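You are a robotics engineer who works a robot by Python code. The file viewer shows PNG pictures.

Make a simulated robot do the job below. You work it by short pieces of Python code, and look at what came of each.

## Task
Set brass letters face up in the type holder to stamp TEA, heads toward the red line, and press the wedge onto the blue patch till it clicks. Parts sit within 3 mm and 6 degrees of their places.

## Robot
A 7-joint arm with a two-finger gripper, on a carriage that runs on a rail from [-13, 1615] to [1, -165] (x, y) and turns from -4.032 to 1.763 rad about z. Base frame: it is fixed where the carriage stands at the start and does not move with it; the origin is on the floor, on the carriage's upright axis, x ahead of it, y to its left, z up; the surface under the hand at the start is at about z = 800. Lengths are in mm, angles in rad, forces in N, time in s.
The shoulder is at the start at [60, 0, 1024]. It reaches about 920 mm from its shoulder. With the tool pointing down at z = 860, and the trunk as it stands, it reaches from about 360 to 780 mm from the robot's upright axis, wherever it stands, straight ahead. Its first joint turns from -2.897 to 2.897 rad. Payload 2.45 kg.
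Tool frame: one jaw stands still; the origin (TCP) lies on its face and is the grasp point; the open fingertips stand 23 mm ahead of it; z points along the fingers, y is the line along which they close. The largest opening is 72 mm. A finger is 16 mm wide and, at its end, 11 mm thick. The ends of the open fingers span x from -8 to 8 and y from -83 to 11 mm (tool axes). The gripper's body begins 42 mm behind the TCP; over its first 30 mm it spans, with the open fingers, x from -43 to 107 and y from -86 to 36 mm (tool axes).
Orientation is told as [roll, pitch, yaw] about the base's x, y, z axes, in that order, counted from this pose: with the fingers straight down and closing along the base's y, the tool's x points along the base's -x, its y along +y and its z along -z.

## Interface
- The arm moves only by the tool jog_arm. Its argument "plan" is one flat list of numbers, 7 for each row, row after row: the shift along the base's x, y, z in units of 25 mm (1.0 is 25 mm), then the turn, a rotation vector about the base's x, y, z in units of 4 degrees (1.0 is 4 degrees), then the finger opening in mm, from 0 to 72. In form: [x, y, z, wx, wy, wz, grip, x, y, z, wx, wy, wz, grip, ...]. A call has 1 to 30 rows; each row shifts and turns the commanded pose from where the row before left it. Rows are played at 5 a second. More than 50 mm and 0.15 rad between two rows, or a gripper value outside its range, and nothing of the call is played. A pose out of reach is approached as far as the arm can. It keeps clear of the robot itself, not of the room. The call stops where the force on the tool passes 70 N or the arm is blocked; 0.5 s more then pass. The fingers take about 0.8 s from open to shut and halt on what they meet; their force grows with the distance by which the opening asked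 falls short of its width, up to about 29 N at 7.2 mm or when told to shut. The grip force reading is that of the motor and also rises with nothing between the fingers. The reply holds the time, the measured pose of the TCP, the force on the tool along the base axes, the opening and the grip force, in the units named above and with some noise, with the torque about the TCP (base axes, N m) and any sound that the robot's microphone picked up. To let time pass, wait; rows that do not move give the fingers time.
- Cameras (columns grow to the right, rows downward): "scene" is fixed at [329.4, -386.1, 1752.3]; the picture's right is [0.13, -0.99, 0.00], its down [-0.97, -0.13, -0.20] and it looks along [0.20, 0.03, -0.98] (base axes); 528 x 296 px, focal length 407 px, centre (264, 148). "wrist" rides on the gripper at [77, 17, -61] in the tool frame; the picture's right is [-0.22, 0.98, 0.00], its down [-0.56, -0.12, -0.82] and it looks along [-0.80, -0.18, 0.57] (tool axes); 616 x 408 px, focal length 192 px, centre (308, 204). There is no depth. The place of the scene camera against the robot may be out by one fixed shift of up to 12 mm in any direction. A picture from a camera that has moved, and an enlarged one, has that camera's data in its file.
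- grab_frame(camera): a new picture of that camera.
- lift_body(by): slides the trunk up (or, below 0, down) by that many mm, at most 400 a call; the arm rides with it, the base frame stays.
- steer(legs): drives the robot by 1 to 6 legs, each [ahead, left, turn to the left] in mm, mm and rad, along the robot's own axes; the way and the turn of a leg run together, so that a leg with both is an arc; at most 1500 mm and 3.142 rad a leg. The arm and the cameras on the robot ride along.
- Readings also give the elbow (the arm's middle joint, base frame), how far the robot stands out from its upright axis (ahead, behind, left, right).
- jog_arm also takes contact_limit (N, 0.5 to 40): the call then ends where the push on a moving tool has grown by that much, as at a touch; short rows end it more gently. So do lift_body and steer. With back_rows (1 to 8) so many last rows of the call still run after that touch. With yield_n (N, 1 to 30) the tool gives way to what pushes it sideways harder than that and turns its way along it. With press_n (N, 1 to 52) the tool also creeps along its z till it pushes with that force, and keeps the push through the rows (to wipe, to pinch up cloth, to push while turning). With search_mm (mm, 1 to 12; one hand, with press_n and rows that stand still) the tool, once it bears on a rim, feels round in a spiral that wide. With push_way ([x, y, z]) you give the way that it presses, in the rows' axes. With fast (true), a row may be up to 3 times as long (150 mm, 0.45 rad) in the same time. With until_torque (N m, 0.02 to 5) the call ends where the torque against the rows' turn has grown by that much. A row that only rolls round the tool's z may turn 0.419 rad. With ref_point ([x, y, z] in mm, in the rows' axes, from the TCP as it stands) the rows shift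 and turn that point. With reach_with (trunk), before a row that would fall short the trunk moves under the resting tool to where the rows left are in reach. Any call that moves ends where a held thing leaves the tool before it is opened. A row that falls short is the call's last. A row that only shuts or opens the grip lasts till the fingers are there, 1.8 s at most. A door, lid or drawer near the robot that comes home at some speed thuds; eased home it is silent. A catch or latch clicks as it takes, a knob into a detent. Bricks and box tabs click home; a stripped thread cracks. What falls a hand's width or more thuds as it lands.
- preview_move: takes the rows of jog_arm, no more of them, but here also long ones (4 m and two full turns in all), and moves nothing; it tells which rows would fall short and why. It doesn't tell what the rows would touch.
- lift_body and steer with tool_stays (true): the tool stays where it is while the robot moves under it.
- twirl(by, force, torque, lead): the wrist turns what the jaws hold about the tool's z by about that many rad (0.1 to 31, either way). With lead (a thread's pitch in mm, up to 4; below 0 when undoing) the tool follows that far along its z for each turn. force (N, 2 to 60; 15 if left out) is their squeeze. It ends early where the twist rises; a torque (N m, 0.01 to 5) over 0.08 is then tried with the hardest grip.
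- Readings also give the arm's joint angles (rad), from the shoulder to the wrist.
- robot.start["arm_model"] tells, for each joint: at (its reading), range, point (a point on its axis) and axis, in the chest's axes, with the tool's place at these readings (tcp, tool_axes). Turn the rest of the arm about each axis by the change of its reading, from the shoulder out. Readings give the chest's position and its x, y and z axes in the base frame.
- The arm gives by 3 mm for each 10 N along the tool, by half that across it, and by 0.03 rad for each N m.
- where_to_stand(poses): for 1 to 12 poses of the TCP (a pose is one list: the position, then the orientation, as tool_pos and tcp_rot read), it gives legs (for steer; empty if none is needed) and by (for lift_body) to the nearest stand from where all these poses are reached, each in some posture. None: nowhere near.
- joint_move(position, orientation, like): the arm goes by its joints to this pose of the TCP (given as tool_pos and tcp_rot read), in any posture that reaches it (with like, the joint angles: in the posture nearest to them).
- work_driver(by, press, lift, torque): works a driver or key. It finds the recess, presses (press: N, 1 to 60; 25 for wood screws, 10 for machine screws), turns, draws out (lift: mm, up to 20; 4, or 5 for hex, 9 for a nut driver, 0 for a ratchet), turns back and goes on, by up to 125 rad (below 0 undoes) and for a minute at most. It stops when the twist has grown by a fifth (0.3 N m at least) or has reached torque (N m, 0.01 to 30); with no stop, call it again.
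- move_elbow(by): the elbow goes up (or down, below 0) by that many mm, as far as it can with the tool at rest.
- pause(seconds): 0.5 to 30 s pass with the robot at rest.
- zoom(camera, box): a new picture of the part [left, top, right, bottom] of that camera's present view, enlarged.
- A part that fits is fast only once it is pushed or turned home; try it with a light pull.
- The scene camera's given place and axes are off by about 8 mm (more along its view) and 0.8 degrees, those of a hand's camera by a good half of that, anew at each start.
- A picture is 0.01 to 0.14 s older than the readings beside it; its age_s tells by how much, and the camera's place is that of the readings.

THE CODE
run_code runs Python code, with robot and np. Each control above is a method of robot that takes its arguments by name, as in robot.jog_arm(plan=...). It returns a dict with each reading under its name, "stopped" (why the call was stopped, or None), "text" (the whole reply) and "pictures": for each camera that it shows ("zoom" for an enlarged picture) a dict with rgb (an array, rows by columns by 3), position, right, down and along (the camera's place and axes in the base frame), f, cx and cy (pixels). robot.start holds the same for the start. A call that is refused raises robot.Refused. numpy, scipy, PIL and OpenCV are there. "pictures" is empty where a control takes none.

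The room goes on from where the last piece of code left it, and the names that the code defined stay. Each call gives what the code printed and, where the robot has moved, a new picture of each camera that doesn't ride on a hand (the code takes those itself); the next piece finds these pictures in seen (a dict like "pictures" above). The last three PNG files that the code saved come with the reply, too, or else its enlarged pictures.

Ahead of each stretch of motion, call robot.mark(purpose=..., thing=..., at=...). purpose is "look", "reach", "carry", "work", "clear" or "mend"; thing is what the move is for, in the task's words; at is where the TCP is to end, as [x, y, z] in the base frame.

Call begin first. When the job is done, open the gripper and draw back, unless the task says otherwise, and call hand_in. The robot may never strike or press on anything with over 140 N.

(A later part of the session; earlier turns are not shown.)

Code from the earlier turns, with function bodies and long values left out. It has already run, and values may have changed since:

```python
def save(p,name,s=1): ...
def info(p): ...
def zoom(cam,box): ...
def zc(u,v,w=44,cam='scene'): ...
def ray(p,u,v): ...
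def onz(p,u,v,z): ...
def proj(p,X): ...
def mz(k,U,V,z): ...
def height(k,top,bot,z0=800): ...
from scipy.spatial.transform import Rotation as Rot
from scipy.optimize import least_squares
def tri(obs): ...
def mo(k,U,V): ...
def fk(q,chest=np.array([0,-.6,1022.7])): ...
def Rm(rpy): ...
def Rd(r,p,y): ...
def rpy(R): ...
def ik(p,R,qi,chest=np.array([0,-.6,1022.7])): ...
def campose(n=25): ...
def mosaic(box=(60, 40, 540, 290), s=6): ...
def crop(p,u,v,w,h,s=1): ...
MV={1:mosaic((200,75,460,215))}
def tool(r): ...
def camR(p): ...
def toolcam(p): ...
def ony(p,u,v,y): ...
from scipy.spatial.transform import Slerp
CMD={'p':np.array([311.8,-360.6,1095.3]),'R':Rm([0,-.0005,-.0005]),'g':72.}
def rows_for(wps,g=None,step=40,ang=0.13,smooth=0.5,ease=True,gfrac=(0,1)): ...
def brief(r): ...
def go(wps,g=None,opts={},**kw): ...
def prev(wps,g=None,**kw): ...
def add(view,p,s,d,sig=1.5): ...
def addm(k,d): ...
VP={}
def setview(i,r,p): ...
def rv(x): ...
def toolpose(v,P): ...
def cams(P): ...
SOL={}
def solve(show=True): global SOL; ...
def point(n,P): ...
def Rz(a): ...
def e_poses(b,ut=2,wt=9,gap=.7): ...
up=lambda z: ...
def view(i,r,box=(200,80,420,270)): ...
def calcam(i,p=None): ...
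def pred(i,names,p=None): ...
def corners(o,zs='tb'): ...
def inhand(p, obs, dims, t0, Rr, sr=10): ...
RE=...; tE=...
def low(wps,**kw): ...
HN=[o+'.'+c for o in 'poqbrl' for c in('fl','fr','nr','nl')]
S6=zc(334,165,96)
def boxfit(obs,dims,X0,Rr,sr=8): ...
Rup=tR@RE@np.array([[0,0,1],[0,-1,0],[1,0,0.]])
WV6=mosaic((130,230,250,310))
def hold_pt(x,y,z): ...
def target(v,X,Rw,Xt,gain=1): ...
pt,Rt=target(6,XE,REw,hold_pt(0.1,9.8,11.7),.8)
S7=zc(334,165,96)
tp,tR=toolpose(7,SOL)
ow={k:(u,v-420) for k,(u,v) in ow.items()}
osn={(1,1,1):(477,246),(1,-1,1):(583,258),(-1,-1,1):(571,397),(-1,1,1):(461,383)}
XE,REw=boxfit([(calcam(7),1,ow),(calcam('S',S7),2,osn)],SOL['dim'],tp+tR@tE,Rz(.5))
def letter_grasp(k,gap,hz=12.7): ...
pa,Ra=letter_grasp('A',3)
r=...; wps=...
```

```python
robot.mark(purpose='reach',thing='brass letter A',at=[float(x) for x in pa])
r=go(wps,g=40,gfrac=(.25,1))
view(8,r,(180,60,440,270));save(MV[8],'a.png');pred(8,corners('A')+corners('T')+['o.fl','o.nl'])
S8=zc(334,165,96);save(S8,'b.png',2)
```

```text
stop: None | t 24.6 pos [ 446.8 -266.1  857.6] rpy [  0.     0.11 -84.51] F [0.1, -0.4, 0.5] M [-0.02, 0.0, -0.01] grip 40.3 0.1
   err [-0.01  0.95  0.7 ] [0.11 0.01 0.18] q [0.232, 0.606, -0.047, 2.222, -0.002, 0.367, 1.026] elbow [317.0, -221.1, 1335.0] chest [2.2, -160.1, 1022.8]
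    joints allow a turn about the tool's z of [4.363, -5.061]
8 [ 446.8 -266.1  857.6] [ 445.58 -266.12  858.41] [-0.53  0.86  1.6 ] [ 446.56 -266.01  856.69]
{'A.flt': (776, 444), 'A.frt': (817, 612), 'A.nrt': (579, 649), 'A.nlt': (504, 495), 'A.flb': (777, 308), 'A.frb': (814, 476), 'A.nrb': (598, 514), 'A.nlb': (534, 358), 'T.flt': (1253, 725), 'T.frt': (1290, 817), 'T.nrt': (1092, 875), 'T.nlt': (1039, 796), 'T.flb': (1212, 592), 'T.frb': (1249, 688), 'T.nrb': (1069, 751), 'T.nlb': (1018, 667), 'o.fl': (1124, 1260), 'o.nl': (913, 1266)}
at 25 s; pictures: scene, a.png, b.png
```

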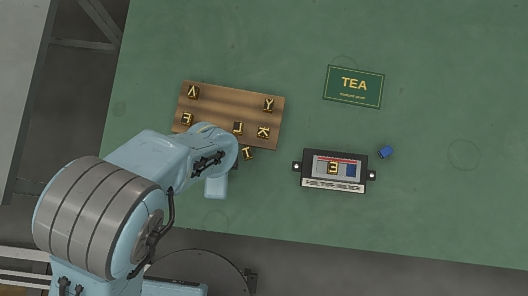

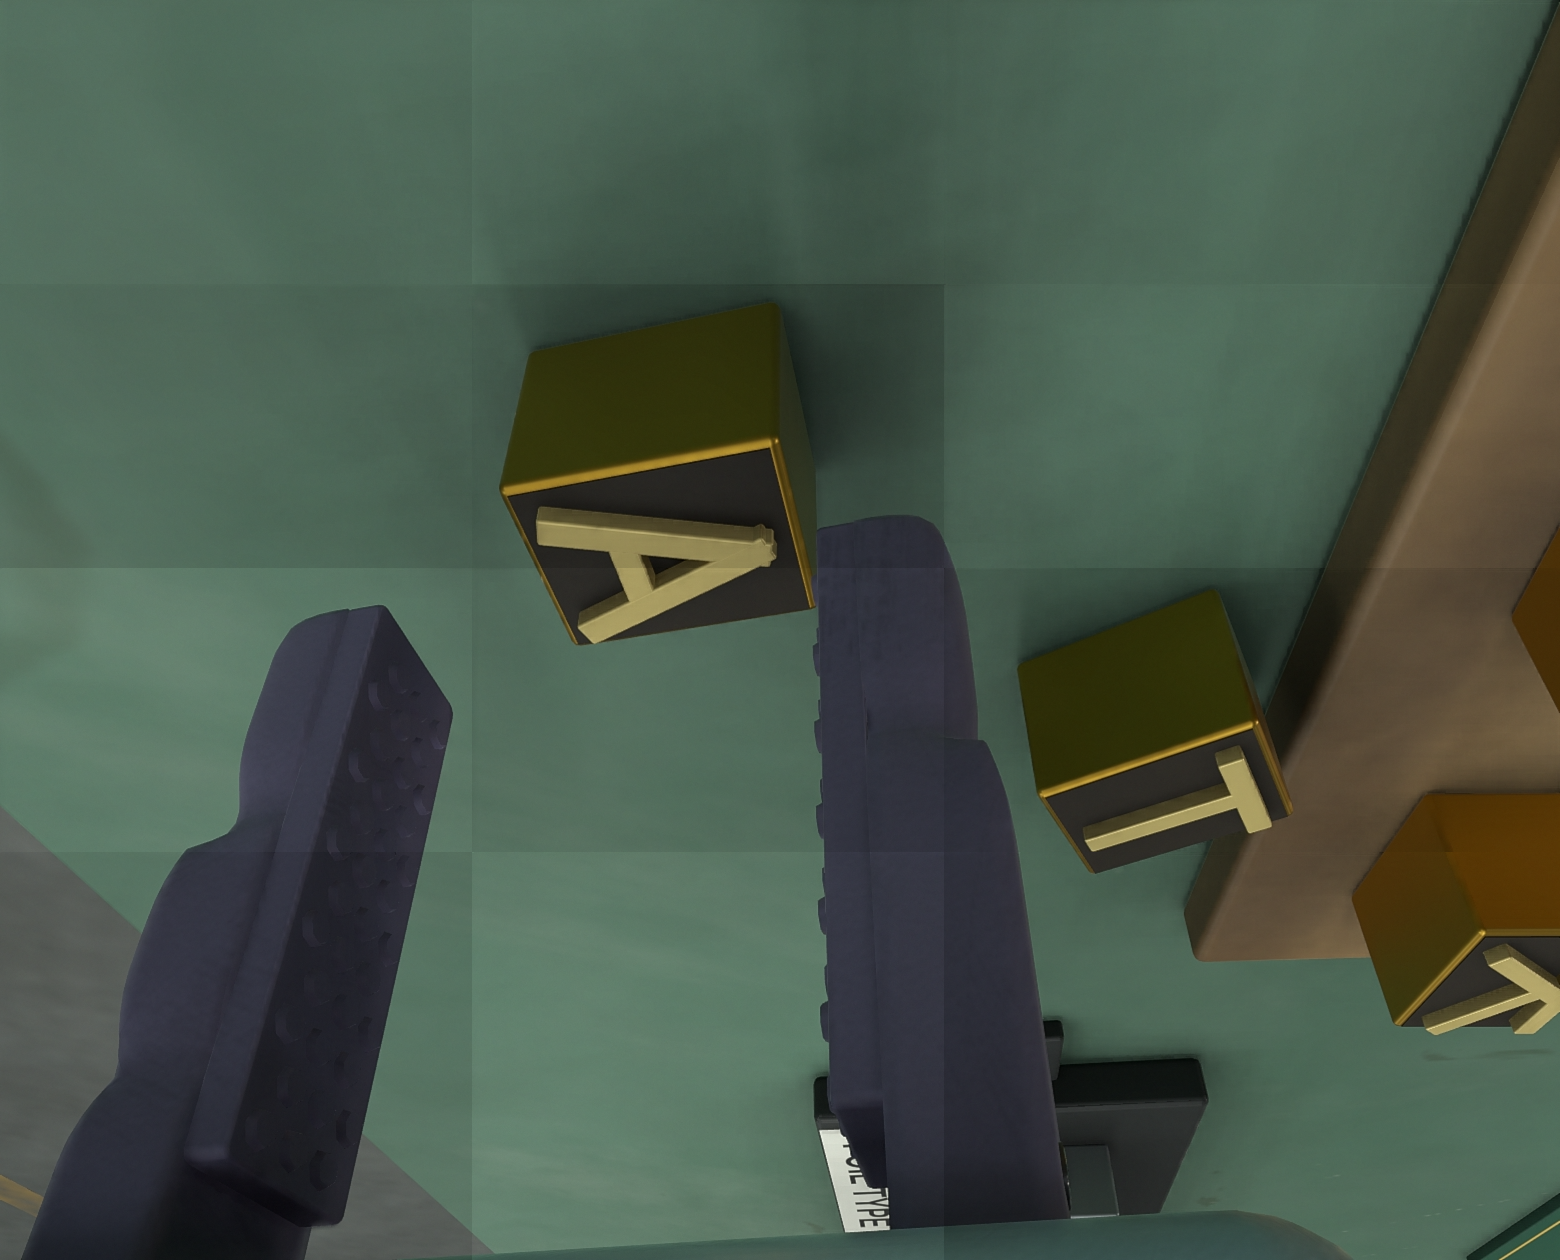

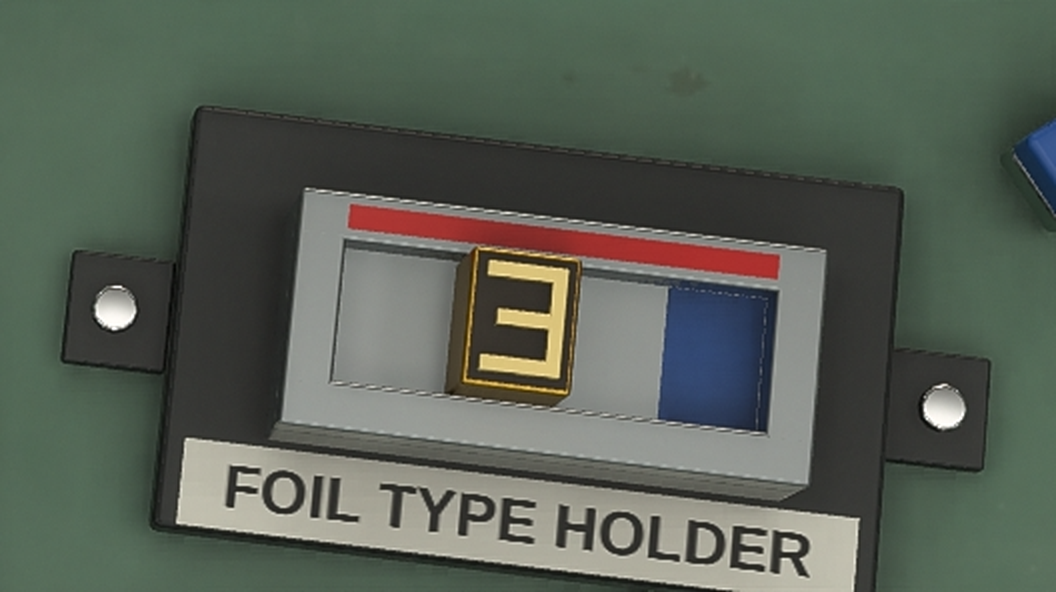

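```python
add(8,MV[8],1,{'A.flt':(777,440),'A.frt':(816,608),'A.nrt':(576,646),'A.nlt':(500,490),'A.flb':(777,302),'A.nlb':(530,352),
 'T.flt':(1257,721),'T.frt':(1294,814),'T.nrt':(1093,874),'T.nlt':(1040,795),'T.flb':(1216,587),'T.nlb':(1018,664)},2)
solve(['cam','zt','dim','v8','A','T'])
tp,tR=toolpose(8,SOL);off=tp-CMD['p'];print('off',off)
pa,Ra=letter_grasp('A',.6,13)
r=go([(CMD['p']-up(11),Ra),(pa-off,Ra)],step=8)
r=robot.jog_arm(plan=[0,0,0,0,0,0,0]);CMD['g']=0;brief(r)
view(9,r,(240,110,380,220));save(MV[9],'a.png');pred(9,corners('A'))
```

```text
rms 0.625677845348315 [(('S', 'q.fl'), array([-3. , -0.8])), ((0, 'c.fr'), array([0.3, 2.6])), ((0, 'Y.nlt'), array([-4.2,  0.4])), ((2, 'o.nl'), array([-3.2,  0.9])), ((2, 'b.fl'), array([ 2.9, -0.2])), ((2, 'q.fr'), array([ 3.4, -0.3])), ((4, 'o.fl'), array([-0.2,  2.9]))]
cam [-3.15 -5.49  1.25  6.8  -0.92 -1.53] +- [0.3  0.22 0.5  0.84 0.96 1.16]
zt [801.22] +- [0.46]
dim [27.13 21.21 23.41] +- [0.09 0.08 0.12]
A [ 430.17 -268.51    5.18] +- [0.29 0.28 0.24]
T [ 487.31 -317.09   24.43] +- [0.29 0.26 0.25]
v8 [-0.02 -0.67 -0.29 -0.3  -0.13 -0.26] +- [0.27 0.32 0.31 1.17 1.14 1.11]
off [-0.64  0.27  0.82]
stop: None | t 25.7 pos [ 445.1 -267.1  836.3] rpy [  0.     0.23 -84.51] F [-0.1, -0.3, 0.2] M [0.04, 0.04, -0.02] grip 40.3 0.1
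   err [ 0.05  0.39 -0.11] [0.23 0.02 0.31] q [0.241, 0.656, -0.038, 2.225, 0.021, 0.304, 1.033] elbow [333.2, -233.0, 1321.6] chest [2.3, -160.3, 1022.8]
    joints allow a turn about the tool's z of [4.189, -5.061]
stop: None | t 26.5 pos [ 444.9 -266.9  836.4] rpy [  0.06   0.11 -85.03] F [-0.6, -0.6, -0.3] M [0.01, -0.02, 0.02] grip 26.8 28.7
   err [-0.15  0.59 -0.01] [ 0.12 -0.05 -0.21] q [0.241, 0.656, -0.04, 2.225, 0.024, 0.304, 1.038] elbow [332.2, -228.5, 1321.5] chest [2.3, -160.2, 1022.8]
    mean force [-0.18, -0.09, -0.1]
    joints allow a turn about the tool's z of [4.189, -5.061]
9 [ 444.9 -266.9  836.4] [ 446.77 -268.13  835.81] [0.56 0.49 2.63] [ 445.92 -267.27  836.32]
{'A.flt': (417, 293), 'A.frt': (464, 458), 'A.nrt': (198, 496), 'A.nlt': (107, 345), 'A.flb': (417, 120), 'A.frb': (460, 291), 'A.nrb': (221, 331), 'A.nlb': (145, 174)}
at 27 s; pictures: scene, a.png
```

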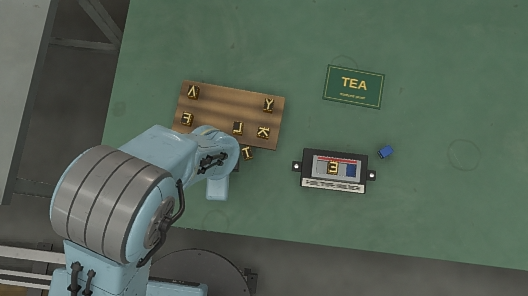

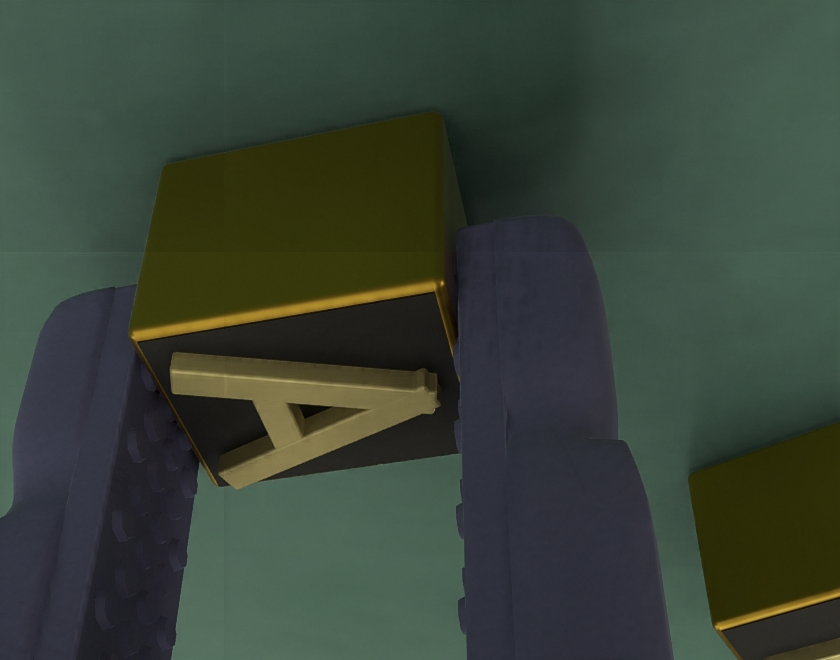

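```python
tp,tR=VP[9];Aw=np.r_[SOL['A'][:2],SOL['zt'][0]+SOL['dim'][2]/2]
oA={(1,1,1):(443,284),(-1,1,1):(130,335),(-1,-1,1):(217,488),(1,1,-1):(440,109),(-1,1,-1):(163,163)}
tA,RA=inhand(MV[9],oA,SOL['dim'],tR.T@(Aw-tp),tR.T@Rz(SOL['A'][2]))
Rh=Rd(0,0,SOL['hold'][2]-90);pt=hold_pt(0,33.2,11.7)-Rh@tA;print(pt)
robot.mark(purpose='carry',thing='brass letter A',at=[float(x) for x in hold_pt(0,32,11.7)-Rh@tA])
p0=CMD['p'].copy()
wps=[(p0+[0,-3,42],CMD['R'],22),(p0+[6,-60,66],CMD['R']),(pt+[-1,18,48],Rh),(pt+[0,.5,33],Rh,14),(pt+up(16),Rh,10)]
r=go(wps)
view(10,r,(240,90,400,240));save(MV[10],'a.png',1.5);pred(10,HN)
S10=zc(334,165,96);save(S10,'b.png',2)
```

```text
inhand [  0.81 -13.49  23.39   0.91   4.72   3.2 ] from [  0.29 -15.71  23.17] res px [-0.02 -0.85 -0.63  0.54 -0.11 -0.19 -0.12  0.57  0.96  0.37]
[ 487.81 -488.35  865.91]
stop: None | t 29.3 pos [ 487.8 -488.4  881.1] rpy [  0.29  -0.11 -89.5 ] F [0.5, 1.1, -1.1] M [0.02, -0.02, -0.03] grip 26.8 28.7
   err [-0.01 -0.05 -0.81] [-0.11 -0.29  0.05] q [0.616, 0.756, -0.059, 1.721, -0.131, 0.77, 0.648] elbow [311.3, -339.3, 1291.1] chest [2.3, -160.2, 1022.9]
    joints allow a turn about the tool's z of [4.189, -4.363]
10 [ 487.8 -488.4  881.1] [ 487.19 -488.04  880.9 ] [-2.21  1.23 -0.82] [ 488.1  -487.53  879.27]
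{'p.fl': (452, 194), 'p.fr': (556, 701), 'p.nr': (373, 723), 'p.nl': (162, 252), 'o.fl': (539, 75), 'o.fr': (621, 726), 'o.nr': (332, 759), 'o.nl': (29, 185), 'q.fl': (450, 137), 'q.fr': (551, 650), 'q.nr': (374, 673), 'q.nl': (173, 195), 'b.fl': (536, 571), 'b.fr': (536, 571), 'b.nr': (343, 598), 'b.nl': (343, 598), 'r.fl': (527, 182), 'r.fr': (602, 696), 'r.nr': (569, 700), 'r.nl': (474, 193), 'l.fl': (-19, -129), 'l.fr': (350, 682), 'l.nr': (262, 693), 'l.nl': (-183, -84)}
at 29 s; pictures: scene, a.png, b.png
```

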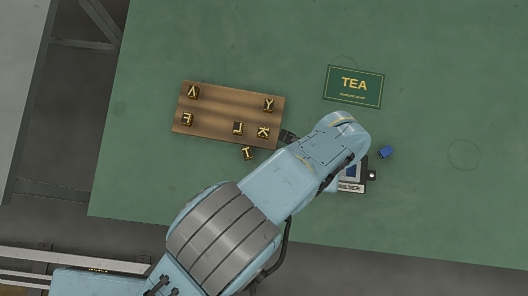

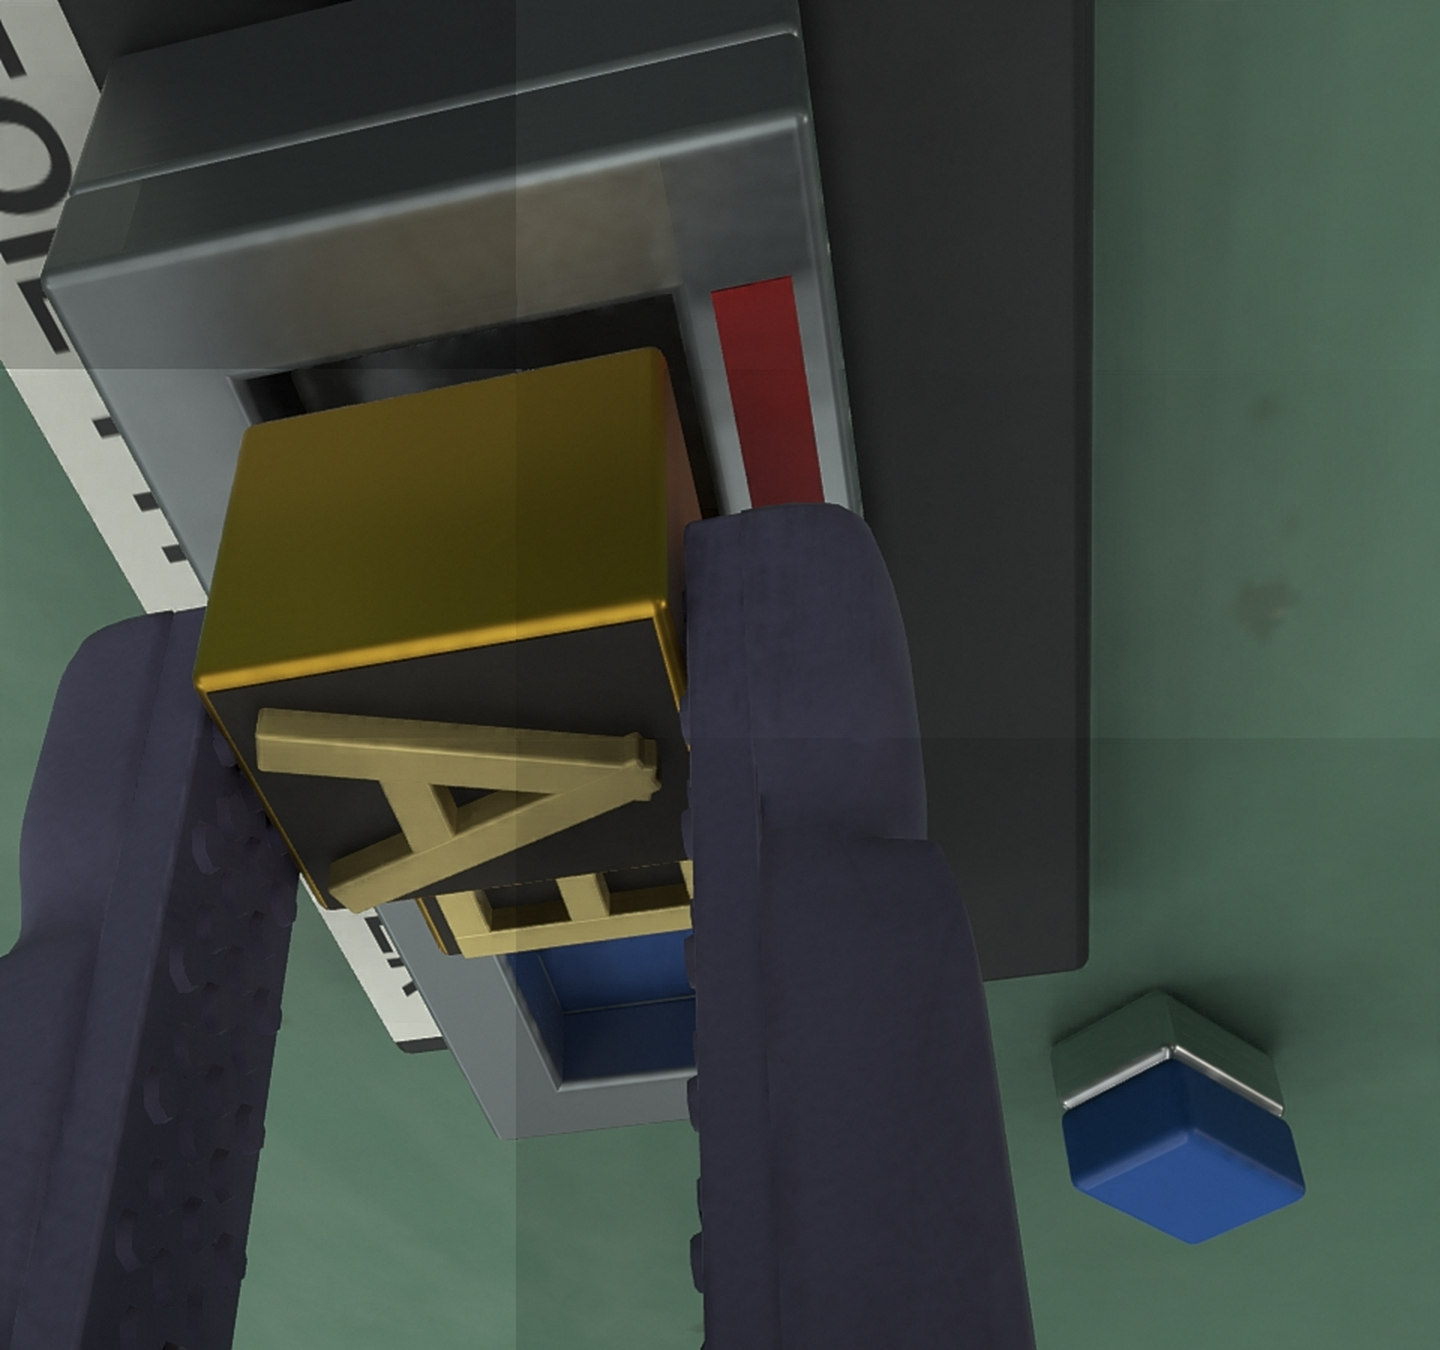

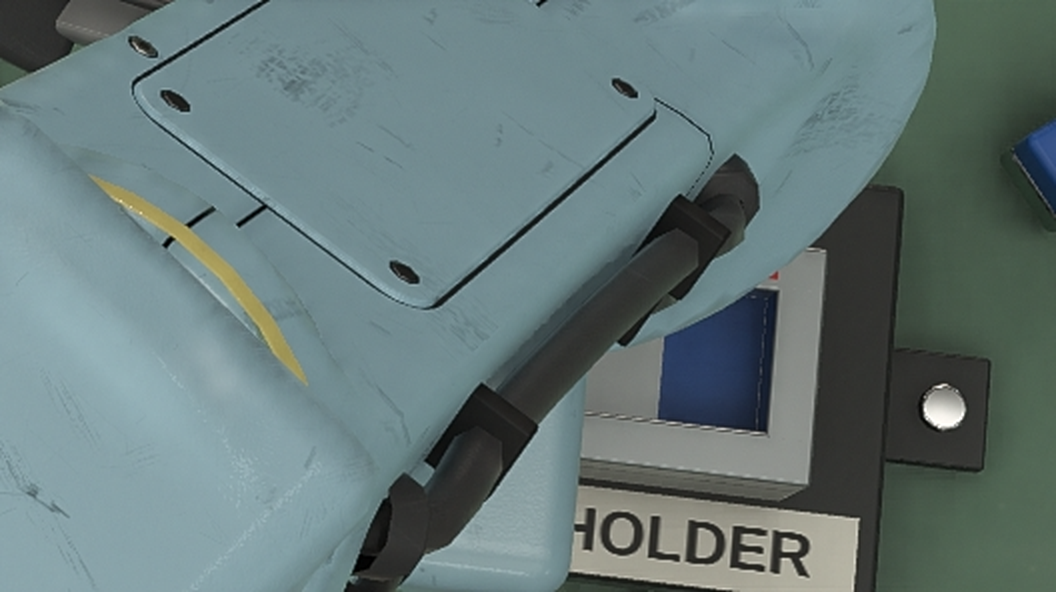

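```python
add(10,MV[10],1.5,{'p.fl':(676,292),'p.nl':(239,378),'p.nr':(560,1086),'o.fl':(808,114),'o.nl':(41,280),'o.nr':(499,1140),'q.nr':(563,1012),'r.fl':(791,276),'r.nl':(712,292),'l.nr':(394,1042)},2.5)
solve(['v10','hold','p'])
tp,tR=toolpose(10,SOL)
XA,RAw=boxfit([(calcam(10),1,{k:(u,v+120) for k,(u,v) in oA.items()})],SOL['dim'],tp+tR@tA,tR@RA)
XA=(XA+tp+tR@tA)/2
pt,Rt=target(10,XA,RAw,hold_pt(0,31.9,11.7),.6);print(pt,pt-CMD['p'])
r=go([(pt+up(13.5),Rt,2),(pt-up(.3),Rt,2.5)],opts=dict(contact_limit=3))
view(11,r,(240,90,400,240));save(MV[11],'a.png',1.5);pred(11,HN)
tp,tR=VP[11];print(tp+tR@tA-hold_pt(0,31.9,11.7))
```

```text
rms 0.6180855634454789 [(('S', 'q.fl'), array([-3.1, -0.8])), ((0, 'c.fr'), array([0.3, 2.5])), ((0, 'Y.nlt'), array([-4.2,  0.4])), ((2, 'o.nl'), array([-3.2,  0.9])), ((2, 'b.fl'), array([ 2.9, -0.2])), ((2, 'q.fr'), array([ 3.4, -0.3])), ((3, 'Y.flb'), array([-2.5,  0.3])), ((4, 'o.fl'), array([-0.2,  3. ]))]
hold [ 474.54 -520.83    0.47] +- [0.29 0.28 0.07]
p [ 29.26  87.85 840.61] +- [0.11 0.19 0.43]
v10 [-0.02 -0.06 -0.22  0.16  0.09 -0.45] +- [0.3  0.3  0.3  1.1  1.16 1.01]
box [ 474.13 -487.58  857.28] prior [ 474.12 -487.62  857.3 ] in holder [-0.14 33.26 14.75] rot deg [ 0.16 -0.22  0.08] res [ 0. -1. -1.  1. -0. -0. -0.  0.  1.  0.]
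[ 488.03 -489.66  867.11] [  0.21  -1.31 -14.8 ]
stop: stopped in row 8: the force on the tool changed by as much as was asked; the commanded pose now lies on the row's line, as far along as the tool got | t 31.8 pos [ 489.1 -488.7  866.5] rpy [ -0.11  -0.11 -89.5 ] F [-0.2, 0.0, -0.7] M [0.01, 0.02, 0.03] grip 26.8 28.9
   err [ 1.07  0.96 -0.31] [-0.02 -0.02  0.1 ] q [0.611, 0.784, -0.063, 1.716, -0.127, 0.75, 0.656] elbow [316.5, -341.6, 1281.6] chest [2.3, -160.2, 1022.9]
    joints allow a turn about the tool's z of [4.189, -4.363]
    stopped in row 8 the force on the tool changed by as much as was asked; the commanded pose now lies on the row's line, as far along as the tool got
time_s: 31.8
tool_pos: [489.1, -488.7, 866.5]
tcp_rot: [-0.002, -0.002, -1.562]
ft_force: [-0.2, 0.0, -0.7]
ft_torque: [0.01, 0.02, 0.03]
grip_width: 26.8
grip_force: 28.9
joint angles: [0.611, 0.784, -0.063, 1.716, -0.127, 0.75, 0.656]
elbow: [316.5, -341.6, 1281.6]
joints allow a turn about the tool's z of: [4.189, -4.363]
trunk travel left (down, up): [-506.0, 84.0]
robot x, y, heading: [0.1, -157.7, 0.0]
stands out: [552.0, 228.0, 1986.0, 391.0]
chest position: [2.3, -160.2, 1022.9]
chest axes: [[1.0, -0.0014, 0.0], [0.0014, 1.0, 0.0], [0.0, 0.0, 1.0]]
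stopped in row 8: the force on the tool changed by as much as was asked; the commanded pose now lies on the row's line, as far along as the tool got
11 [ 489.1 -488.7  866.5] [ 488.65 -488.45  868.27] [-0.63  0.37  0.75] [ 489.   -487.91  865.43]
{'p.fl': (440, 283), 'p.fr': (554, 776), 'p.nr': (364, 796), 'p.nl': (129, 340), 'o.fl': (534, 163), 'o.fr': (623, 800), 'o.nr': (321, 829), 'o.nl': (-15, 272), 'q.fl': (440, 217), 'q.fr': (550, 721), 'q.nr': (366, 742), 'q.nl': (144, 274), 'b.fl': (534, 645), 'b.fr': (534, 645), 'b.nr': (332, 670), 'b.nl': (332, 670), 'r.fl': (522, 272), 'r.fr': (603, 772), 'r.nr': (569, 775), 'r.nl': (465, 282), 'l.fl': (-63, -68), 'l.fr': (343, 740), 'l.nr': (252, 750), 'l.nl': (-237, -23)}
[1.06 1.01 1.49]
at 32 s; pictures: scene, a.png
```

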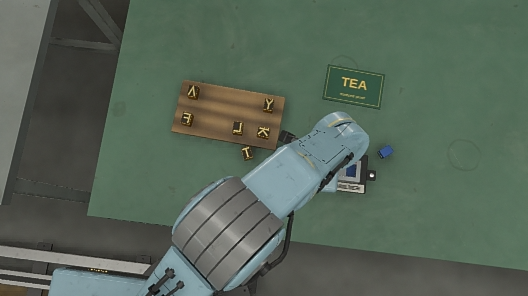

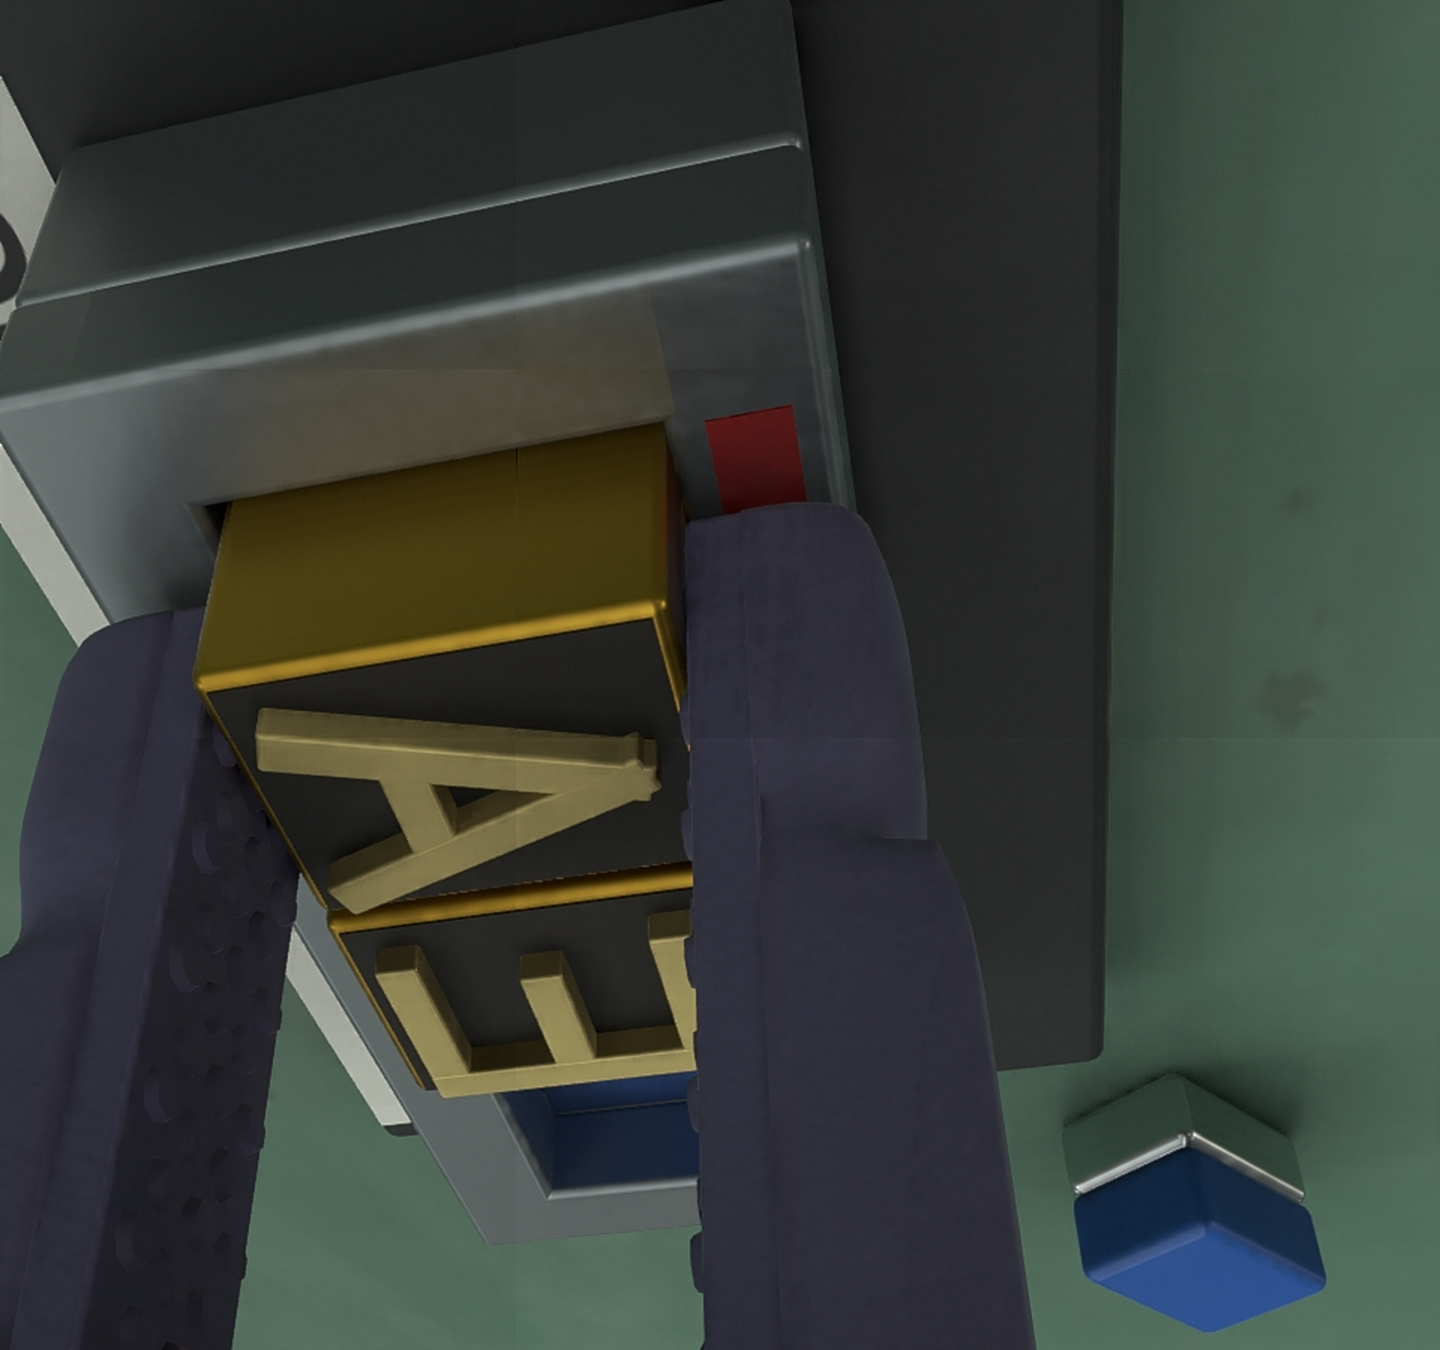

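```python
add(11,MV[11],1.5,{'p.fl':(668,421),'p.nl':(197,508),'p.nr':(551,1194),'o.fl':(812,239),'o.nr':(485,1245),'r.fl':(791,405),'r.nl':(705,421),'l.nr':(382,1126)},2.5)
solve(['v11'])
tp,tR=toolpose(11,SOL)
XA,RAw=boxfit([(calcam(11),1,{k:(u,v+120) for k,(u,v) in oA.items()})],SOL['dim'],tp+tR@tA,tR@RA)
CMD['p']=tp.copy()
pa,Ra=letter_grasp('T',3,14.2)
if abs(XA[2]-SOL['q'][0]-11.7)<1.5:
    robot.mark(purpose='clear',thing='brass letter A',at=[float(x) for x in tp+[2,0,30]])
    r=robot.jog_arm(plan=[0,0,0,0,0,0,40]);CMD['g']=40
    robot.mark(purpose='reach',thing='brass letter T',at=[float(x) for x in pa])
    wps=[(tp+[1.5,0,3],CMD['R'],4),(tp+[2,3,30],CMD['R'],20),(pa+[0,-12,52],Ra),(pa+up(19),Ra,18)]
    r=go(wps)
    view(12,r,(220,80,420,220));save(MV[12],'a.png');pred(12,corners('T')+corners('Y'))
    S8=zc(334,165,96);save(S8,'b.png',2)
```

```text
rms 0.6123113471194783 [(('S', 'q.fl'), array([-3.1, -0.8])), ((0, 'c.fr'), array([0.3, 2.5])), ((0, 'Y.nlt'), array([-4.2,  0.4])), ((2, 'o.nl'), array([-3.2,  0.9])), ((2, 'b.fl'), array([ 2.9, -0.2])), ((2, 'q.fr'), array([ 3.4, -0.3])), ((3, 'Y.flb'), array([-2.5,  0.3])), ((4, 'o.fl'), array([-0.2,  3. ]))]
v11 [-0.41 -0.26 -0.29 -0.03 -0.01 -0.19] +- [0.27 0.29 0.3  1.11 1.17 1.01]
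box [ 474.92 -488.18  843.7 ] prior [ 474.93 -488.19  843.73] in holder [ 0.57 32.61  1.14] rot deg [0.13 0.22 0.04] res [ 0. -1. -1.  1. -0. -0. -0.  0.  1.  0.]
stop: None | t 34.8 pos [ 502.3 -310.6  857.1] rpy [  0.06  -0.11 -65.37] F [-0.5, -0.2, 0.3] M [-0.03, 0.0, -0.01] grip 40.6 0.1
   err [-0.21 -0.41 -0.34] [-0.08 -0.1   0.18] q [0.332, 0.688, 0.007, 1.997, -0.145, 0.529, 0.689] elbow [331.2, -252.2, 1311.6] chest [2.4, -160.2, 1022.9]
    joints allow a turn about the tool's z of [4.538, -4.538]
12 [ 502.3 -310.6  857.1] [ 502.24 -310.86  856.1 ] [-0.13  1.    2.21] [ 502.39 -309.3   856.5 ]
{'T.flt': (532, 320), 'T.frt': (574, 490), 'T.nrt': (332, 529), 'T.nlt': (254, 372), 'T.flb': (533, 180), 'T.frb': (571, 352), 'T.nrb': (352, 391), 'T.nlb': (285, 232), 'Y.flt': (1374, 812), 'Y.frt': (1251, 884), 'Y.nrt': (1092, 859), 'Y.nlt': (1202, 781), 'Y.flb': (1307, 672), 'Y.frb': (1199, 752), 'Y.nrb': (1050, 725), 'Y.nlb': (1147, 639)}
at 35 s; pictures: scene, a.png, b.png
```

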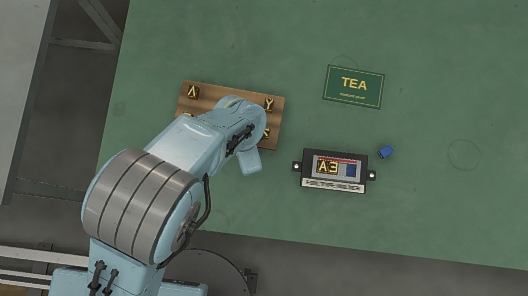

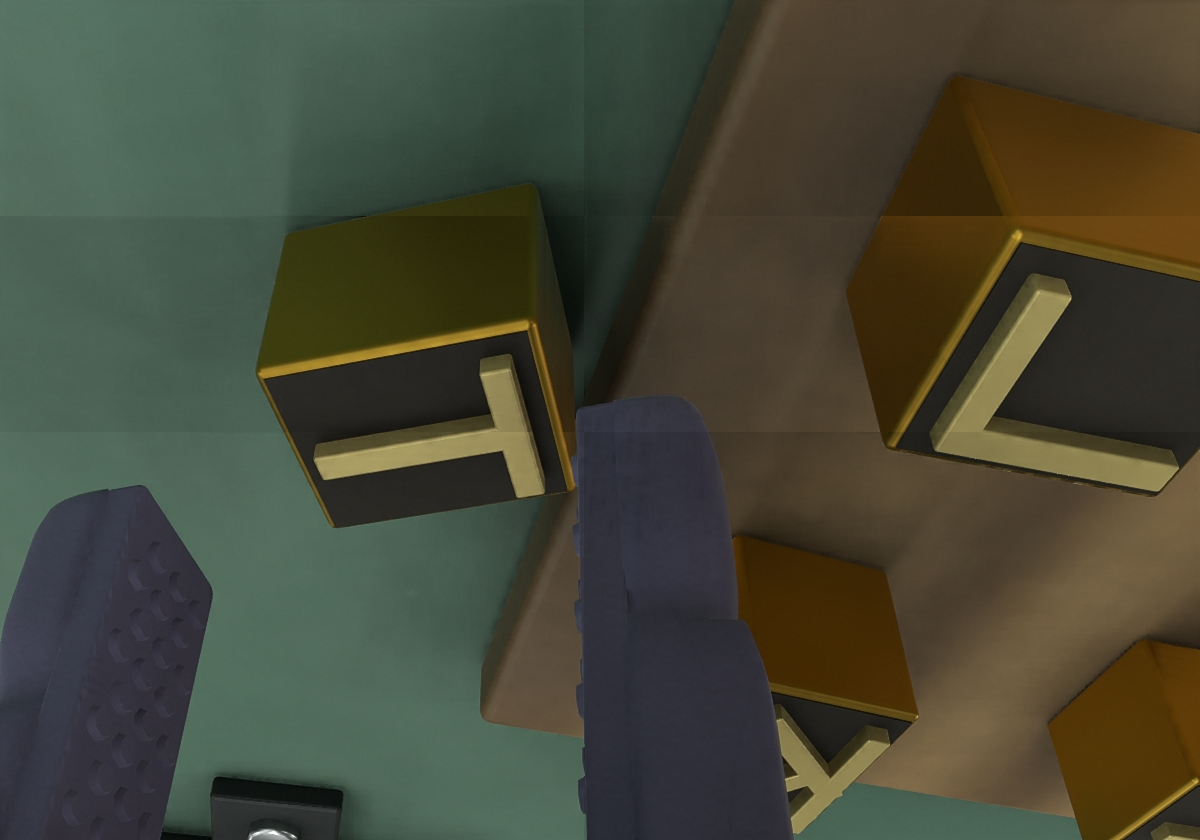

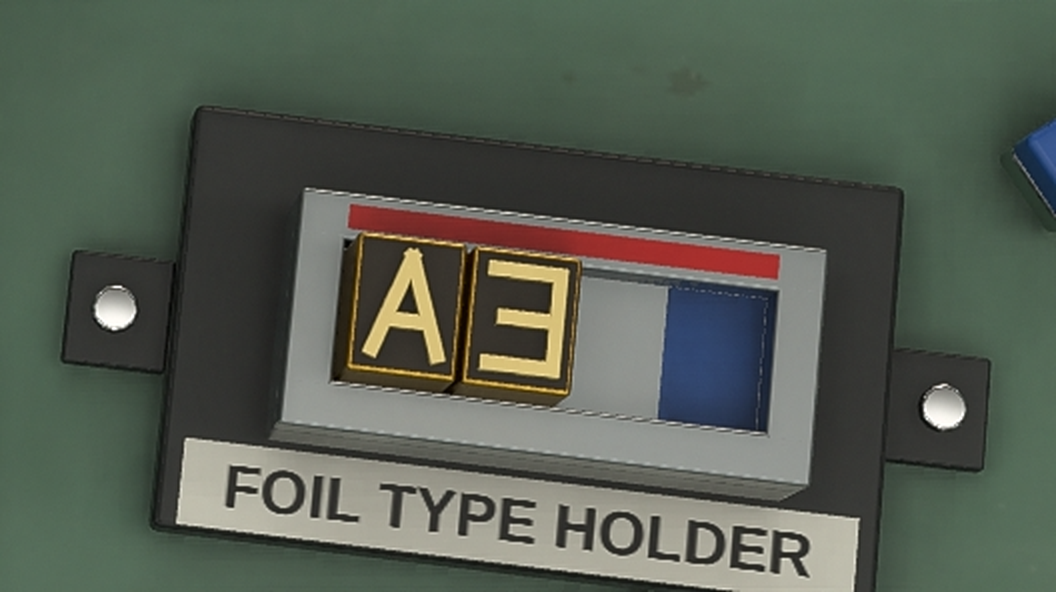

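```python
add(12,MV[12],1,{'T.flt':(533,321),'T.frt':(574,491),'T.nrt':(333,529),'T.nlt':(256,372),'T.flb':(534,181),'T.nlb':(286,233),'Y.nlt':(1199,780),'Y.nlb':(1143,639),'Y.nrb':(1048,722)},2)
solve(['v12','T','board'])
tp,tR=toolpose(12,SOL);off=tp-CMD['p'];print('off',off)
pa,Ra=letter_grasp('T',.5,14.0)
r=go([(CMD['p']-up(11),Ra),(pa-off,Ra)],step=7,opts=dict(contact_limit=4))
if not r['stopped']:
    r=robot.jog_arm(plan=[0,0,0,0,0,0,0]);CMD['g']=0;brief(r)
view(13,r,(240,110,380,220));save(MV[13],'a.png');pred(13,corners('T'))
```

```text
rms 0.6071700924997953 [(('S', 'q.fl'), array([-3.1, -0.8])), ((0, 'Y.nlt'), array([-4.3,  0.3])), ((2, 'o.nl'), array([-3.3,  0.9])), ((2, 'b.fl'), array([ 2.9, -0.2])), ((2, 'q.fr'), array([ 3.4, -0.3])), ((3, 'Y.flb'), array([-2.5,  0.3])), ((4, 'o.fl'), array([-0.2,  3. ]))]
T [ 487.36 -317.11   24.41] +- [0.24 0.25 0.2 ]
board [11.85] +- [0.21]
v12 [-0.07  0.25  0.28 -0.11 -0.17  0.41] +- [0.23 0.26 0.28 1.18 1.12 1.09]
off [-0.31 -0.28 -0.55]
stop: None | t 36.1 pos [ 499.7 -311.1  836.9] rpy [  0.17  -0.06 -65.37] F [-0.3, -1.2, 0.4] M [0.02, -0.01, -0.04] grip 40.6 0.1
   err [-0.9  -0.14 -1.87] [ 0.02 -0.18  0.22] q [0.337, 0.728, 0.007, 2.002, -0.131, 0.475, 0.698] elbow [344.5, -259.7, 1301.7] chest [2.4, -160.3, 1022.9]
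    joints allow a turn about the tool's z of [4.538, -4.538]
stop: None | t 36.9 pos [ 499.5 -311.2  836.9] rpy [  0.17  -0.06 -65.37] F [0.2, 0.4, 0.4] M [0.0, -0.05, -0.03] grip 27.2 29.4
   err [-1.1  -0.24 -1.87] [ 0.02 -0.18  0.22] q [0.337, 0.728, 0.007, 2.004, -0.131, 0.475, 0.698] elbow [344.5, -259.7, 1301.7] chest [2.3, -160.2, 1022.9]
    mean force [-0.26, 0.04, -0.2]
    joints allow a turn about the tool's z of [4.538, -4.538]
13 [ 499.5 -311.2  836.9] [ 500.91 -310.88  838.42] [1.42 0.57 1.61] [ 499.83 -310.8   836.76]
{'T.flt': (437, 283), 'T.frt': (479, 448), 'T.nrt': (214, 484), 'T.nlt': (128, 334), 'T.flb': (434, 112), 'T.frb': (472, 283), 'T.nrb': (235, 322), 'T.nlb': (162, 164)}
at 37 s; pictures: scene, a.png
```

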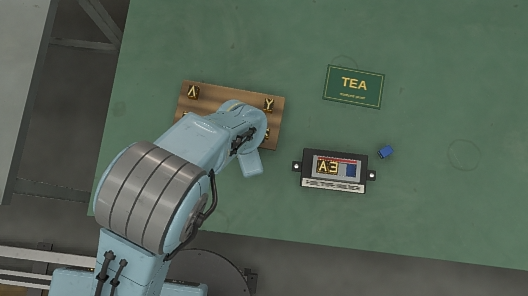

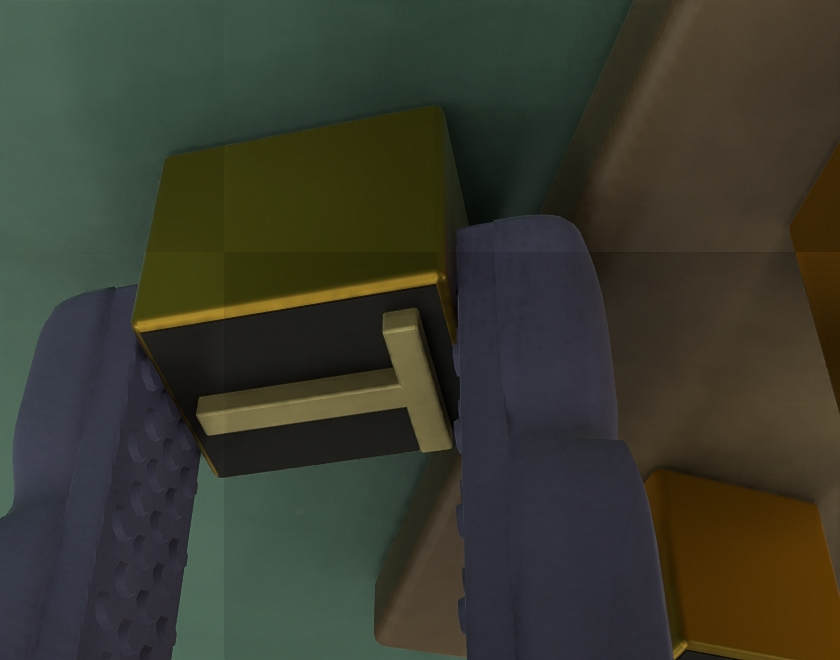

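```python
tp,tR=VP[13];Tw=np.r_[SOL['T'][:2],SOL['zt'][0]+SOL['dim'][2]/2]
oT={(1,1,1):(443,276),(-1,1,1):(133,326),(-1,-1,1):(217,478),(1,1,-1):(441,104),(-1,1,-1):(166,157)}
tT,RT=inhand(MV[13],oT,SOL['dim'],tR.T@(Tw-tp),tR.T@Rz(SOL['T'][2]))
pt=hold_pt(0,-16,11.7)-Rh@tT+[.2,0,.8];print(pt)
robot.mark(purpose='carry',thing='brass letter T',at=[float(x) for x in hold_pt(0,-11.5,11.7)-Rh@tT])
p0=CMD['p'].copy()
wps=[(p0+[-1,-1,40],CMD['R'],22),(p0+[-5,-55,70],Rd(0,0,-75)),(pt+[0,18,52],Rh),(pt+[0,0,38],Rh,14),(pt+up(16),Rh,11)]
prev(wps)
r=go(wps)
view(14,r,(200,60,440,240));save(MV[14],'a.png');pred(14,HN)
```

```text
inhand [  0.38 -13.64  24.92  -1.03   1.94   1.88] from [ -0.16 -14.27  24.69] res px [ 0.15 -0.36 -0.33  0.1   0.49  0.36 -0.82  0.79  0.65 -0.46]
[ 488.62 -537.08  868.29]
12 rows: every row is in reach
stop: None | t 39.7 pos [ 490.1 -536.6  883.2] rpy [  0.06   0.   -89.5 ] F [0.3, 0.6, -0.3] M [-0.01, 0.01, 0.02] grip 27.2 28.6
   err [ 1.48  0.48 -1.09] [ 0.   -0.06  0.05] q [0.668, 0.81, -0.082, 1.583, -0.141, 0.876, 0.539] elbow [312.0, -364.7, 1276.6] chest [2.3, -160.2, 1023.3]
    joints allow a turn about the tool's z of [4.189, -4.189]
14 [ 490.1 -536.6  883.2] [ 488.87 -536.6   883.62] [-0.96  1.33  0.03] [ 490.17 -535.28  883.31]
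{'p.fl': (527, -340), 'p.fr': (740, 653), 'p.nr': (513, 688), 'p.nl': (108, -207), 'o.fl': (641, -635), 'o.fr': (824, 693), 'o.nr': (468, 745), 'o.nl': (-117, -361), 'q.fl': (536, -373), 'q.fr': (737, 598), 'q.nr': (519, 633), 'q.nl': (146, -246), 'b.fl': (710, 468), 'b.fr': (710, 468), 'b.nr': (467, 512), 'b.nl': (467, 512), 'r.fl': (639, -370), 'r.fr': (798, 644), 'r.nr': (757, 650), 'r.nl': (561, -345), 'l.fl': (-171, -803), 'l.fr': (508, 683), 'l.nr': (404, 699), 'l.nl': (-397, -703)}
at 40 s; pictures: scene, a.png
```

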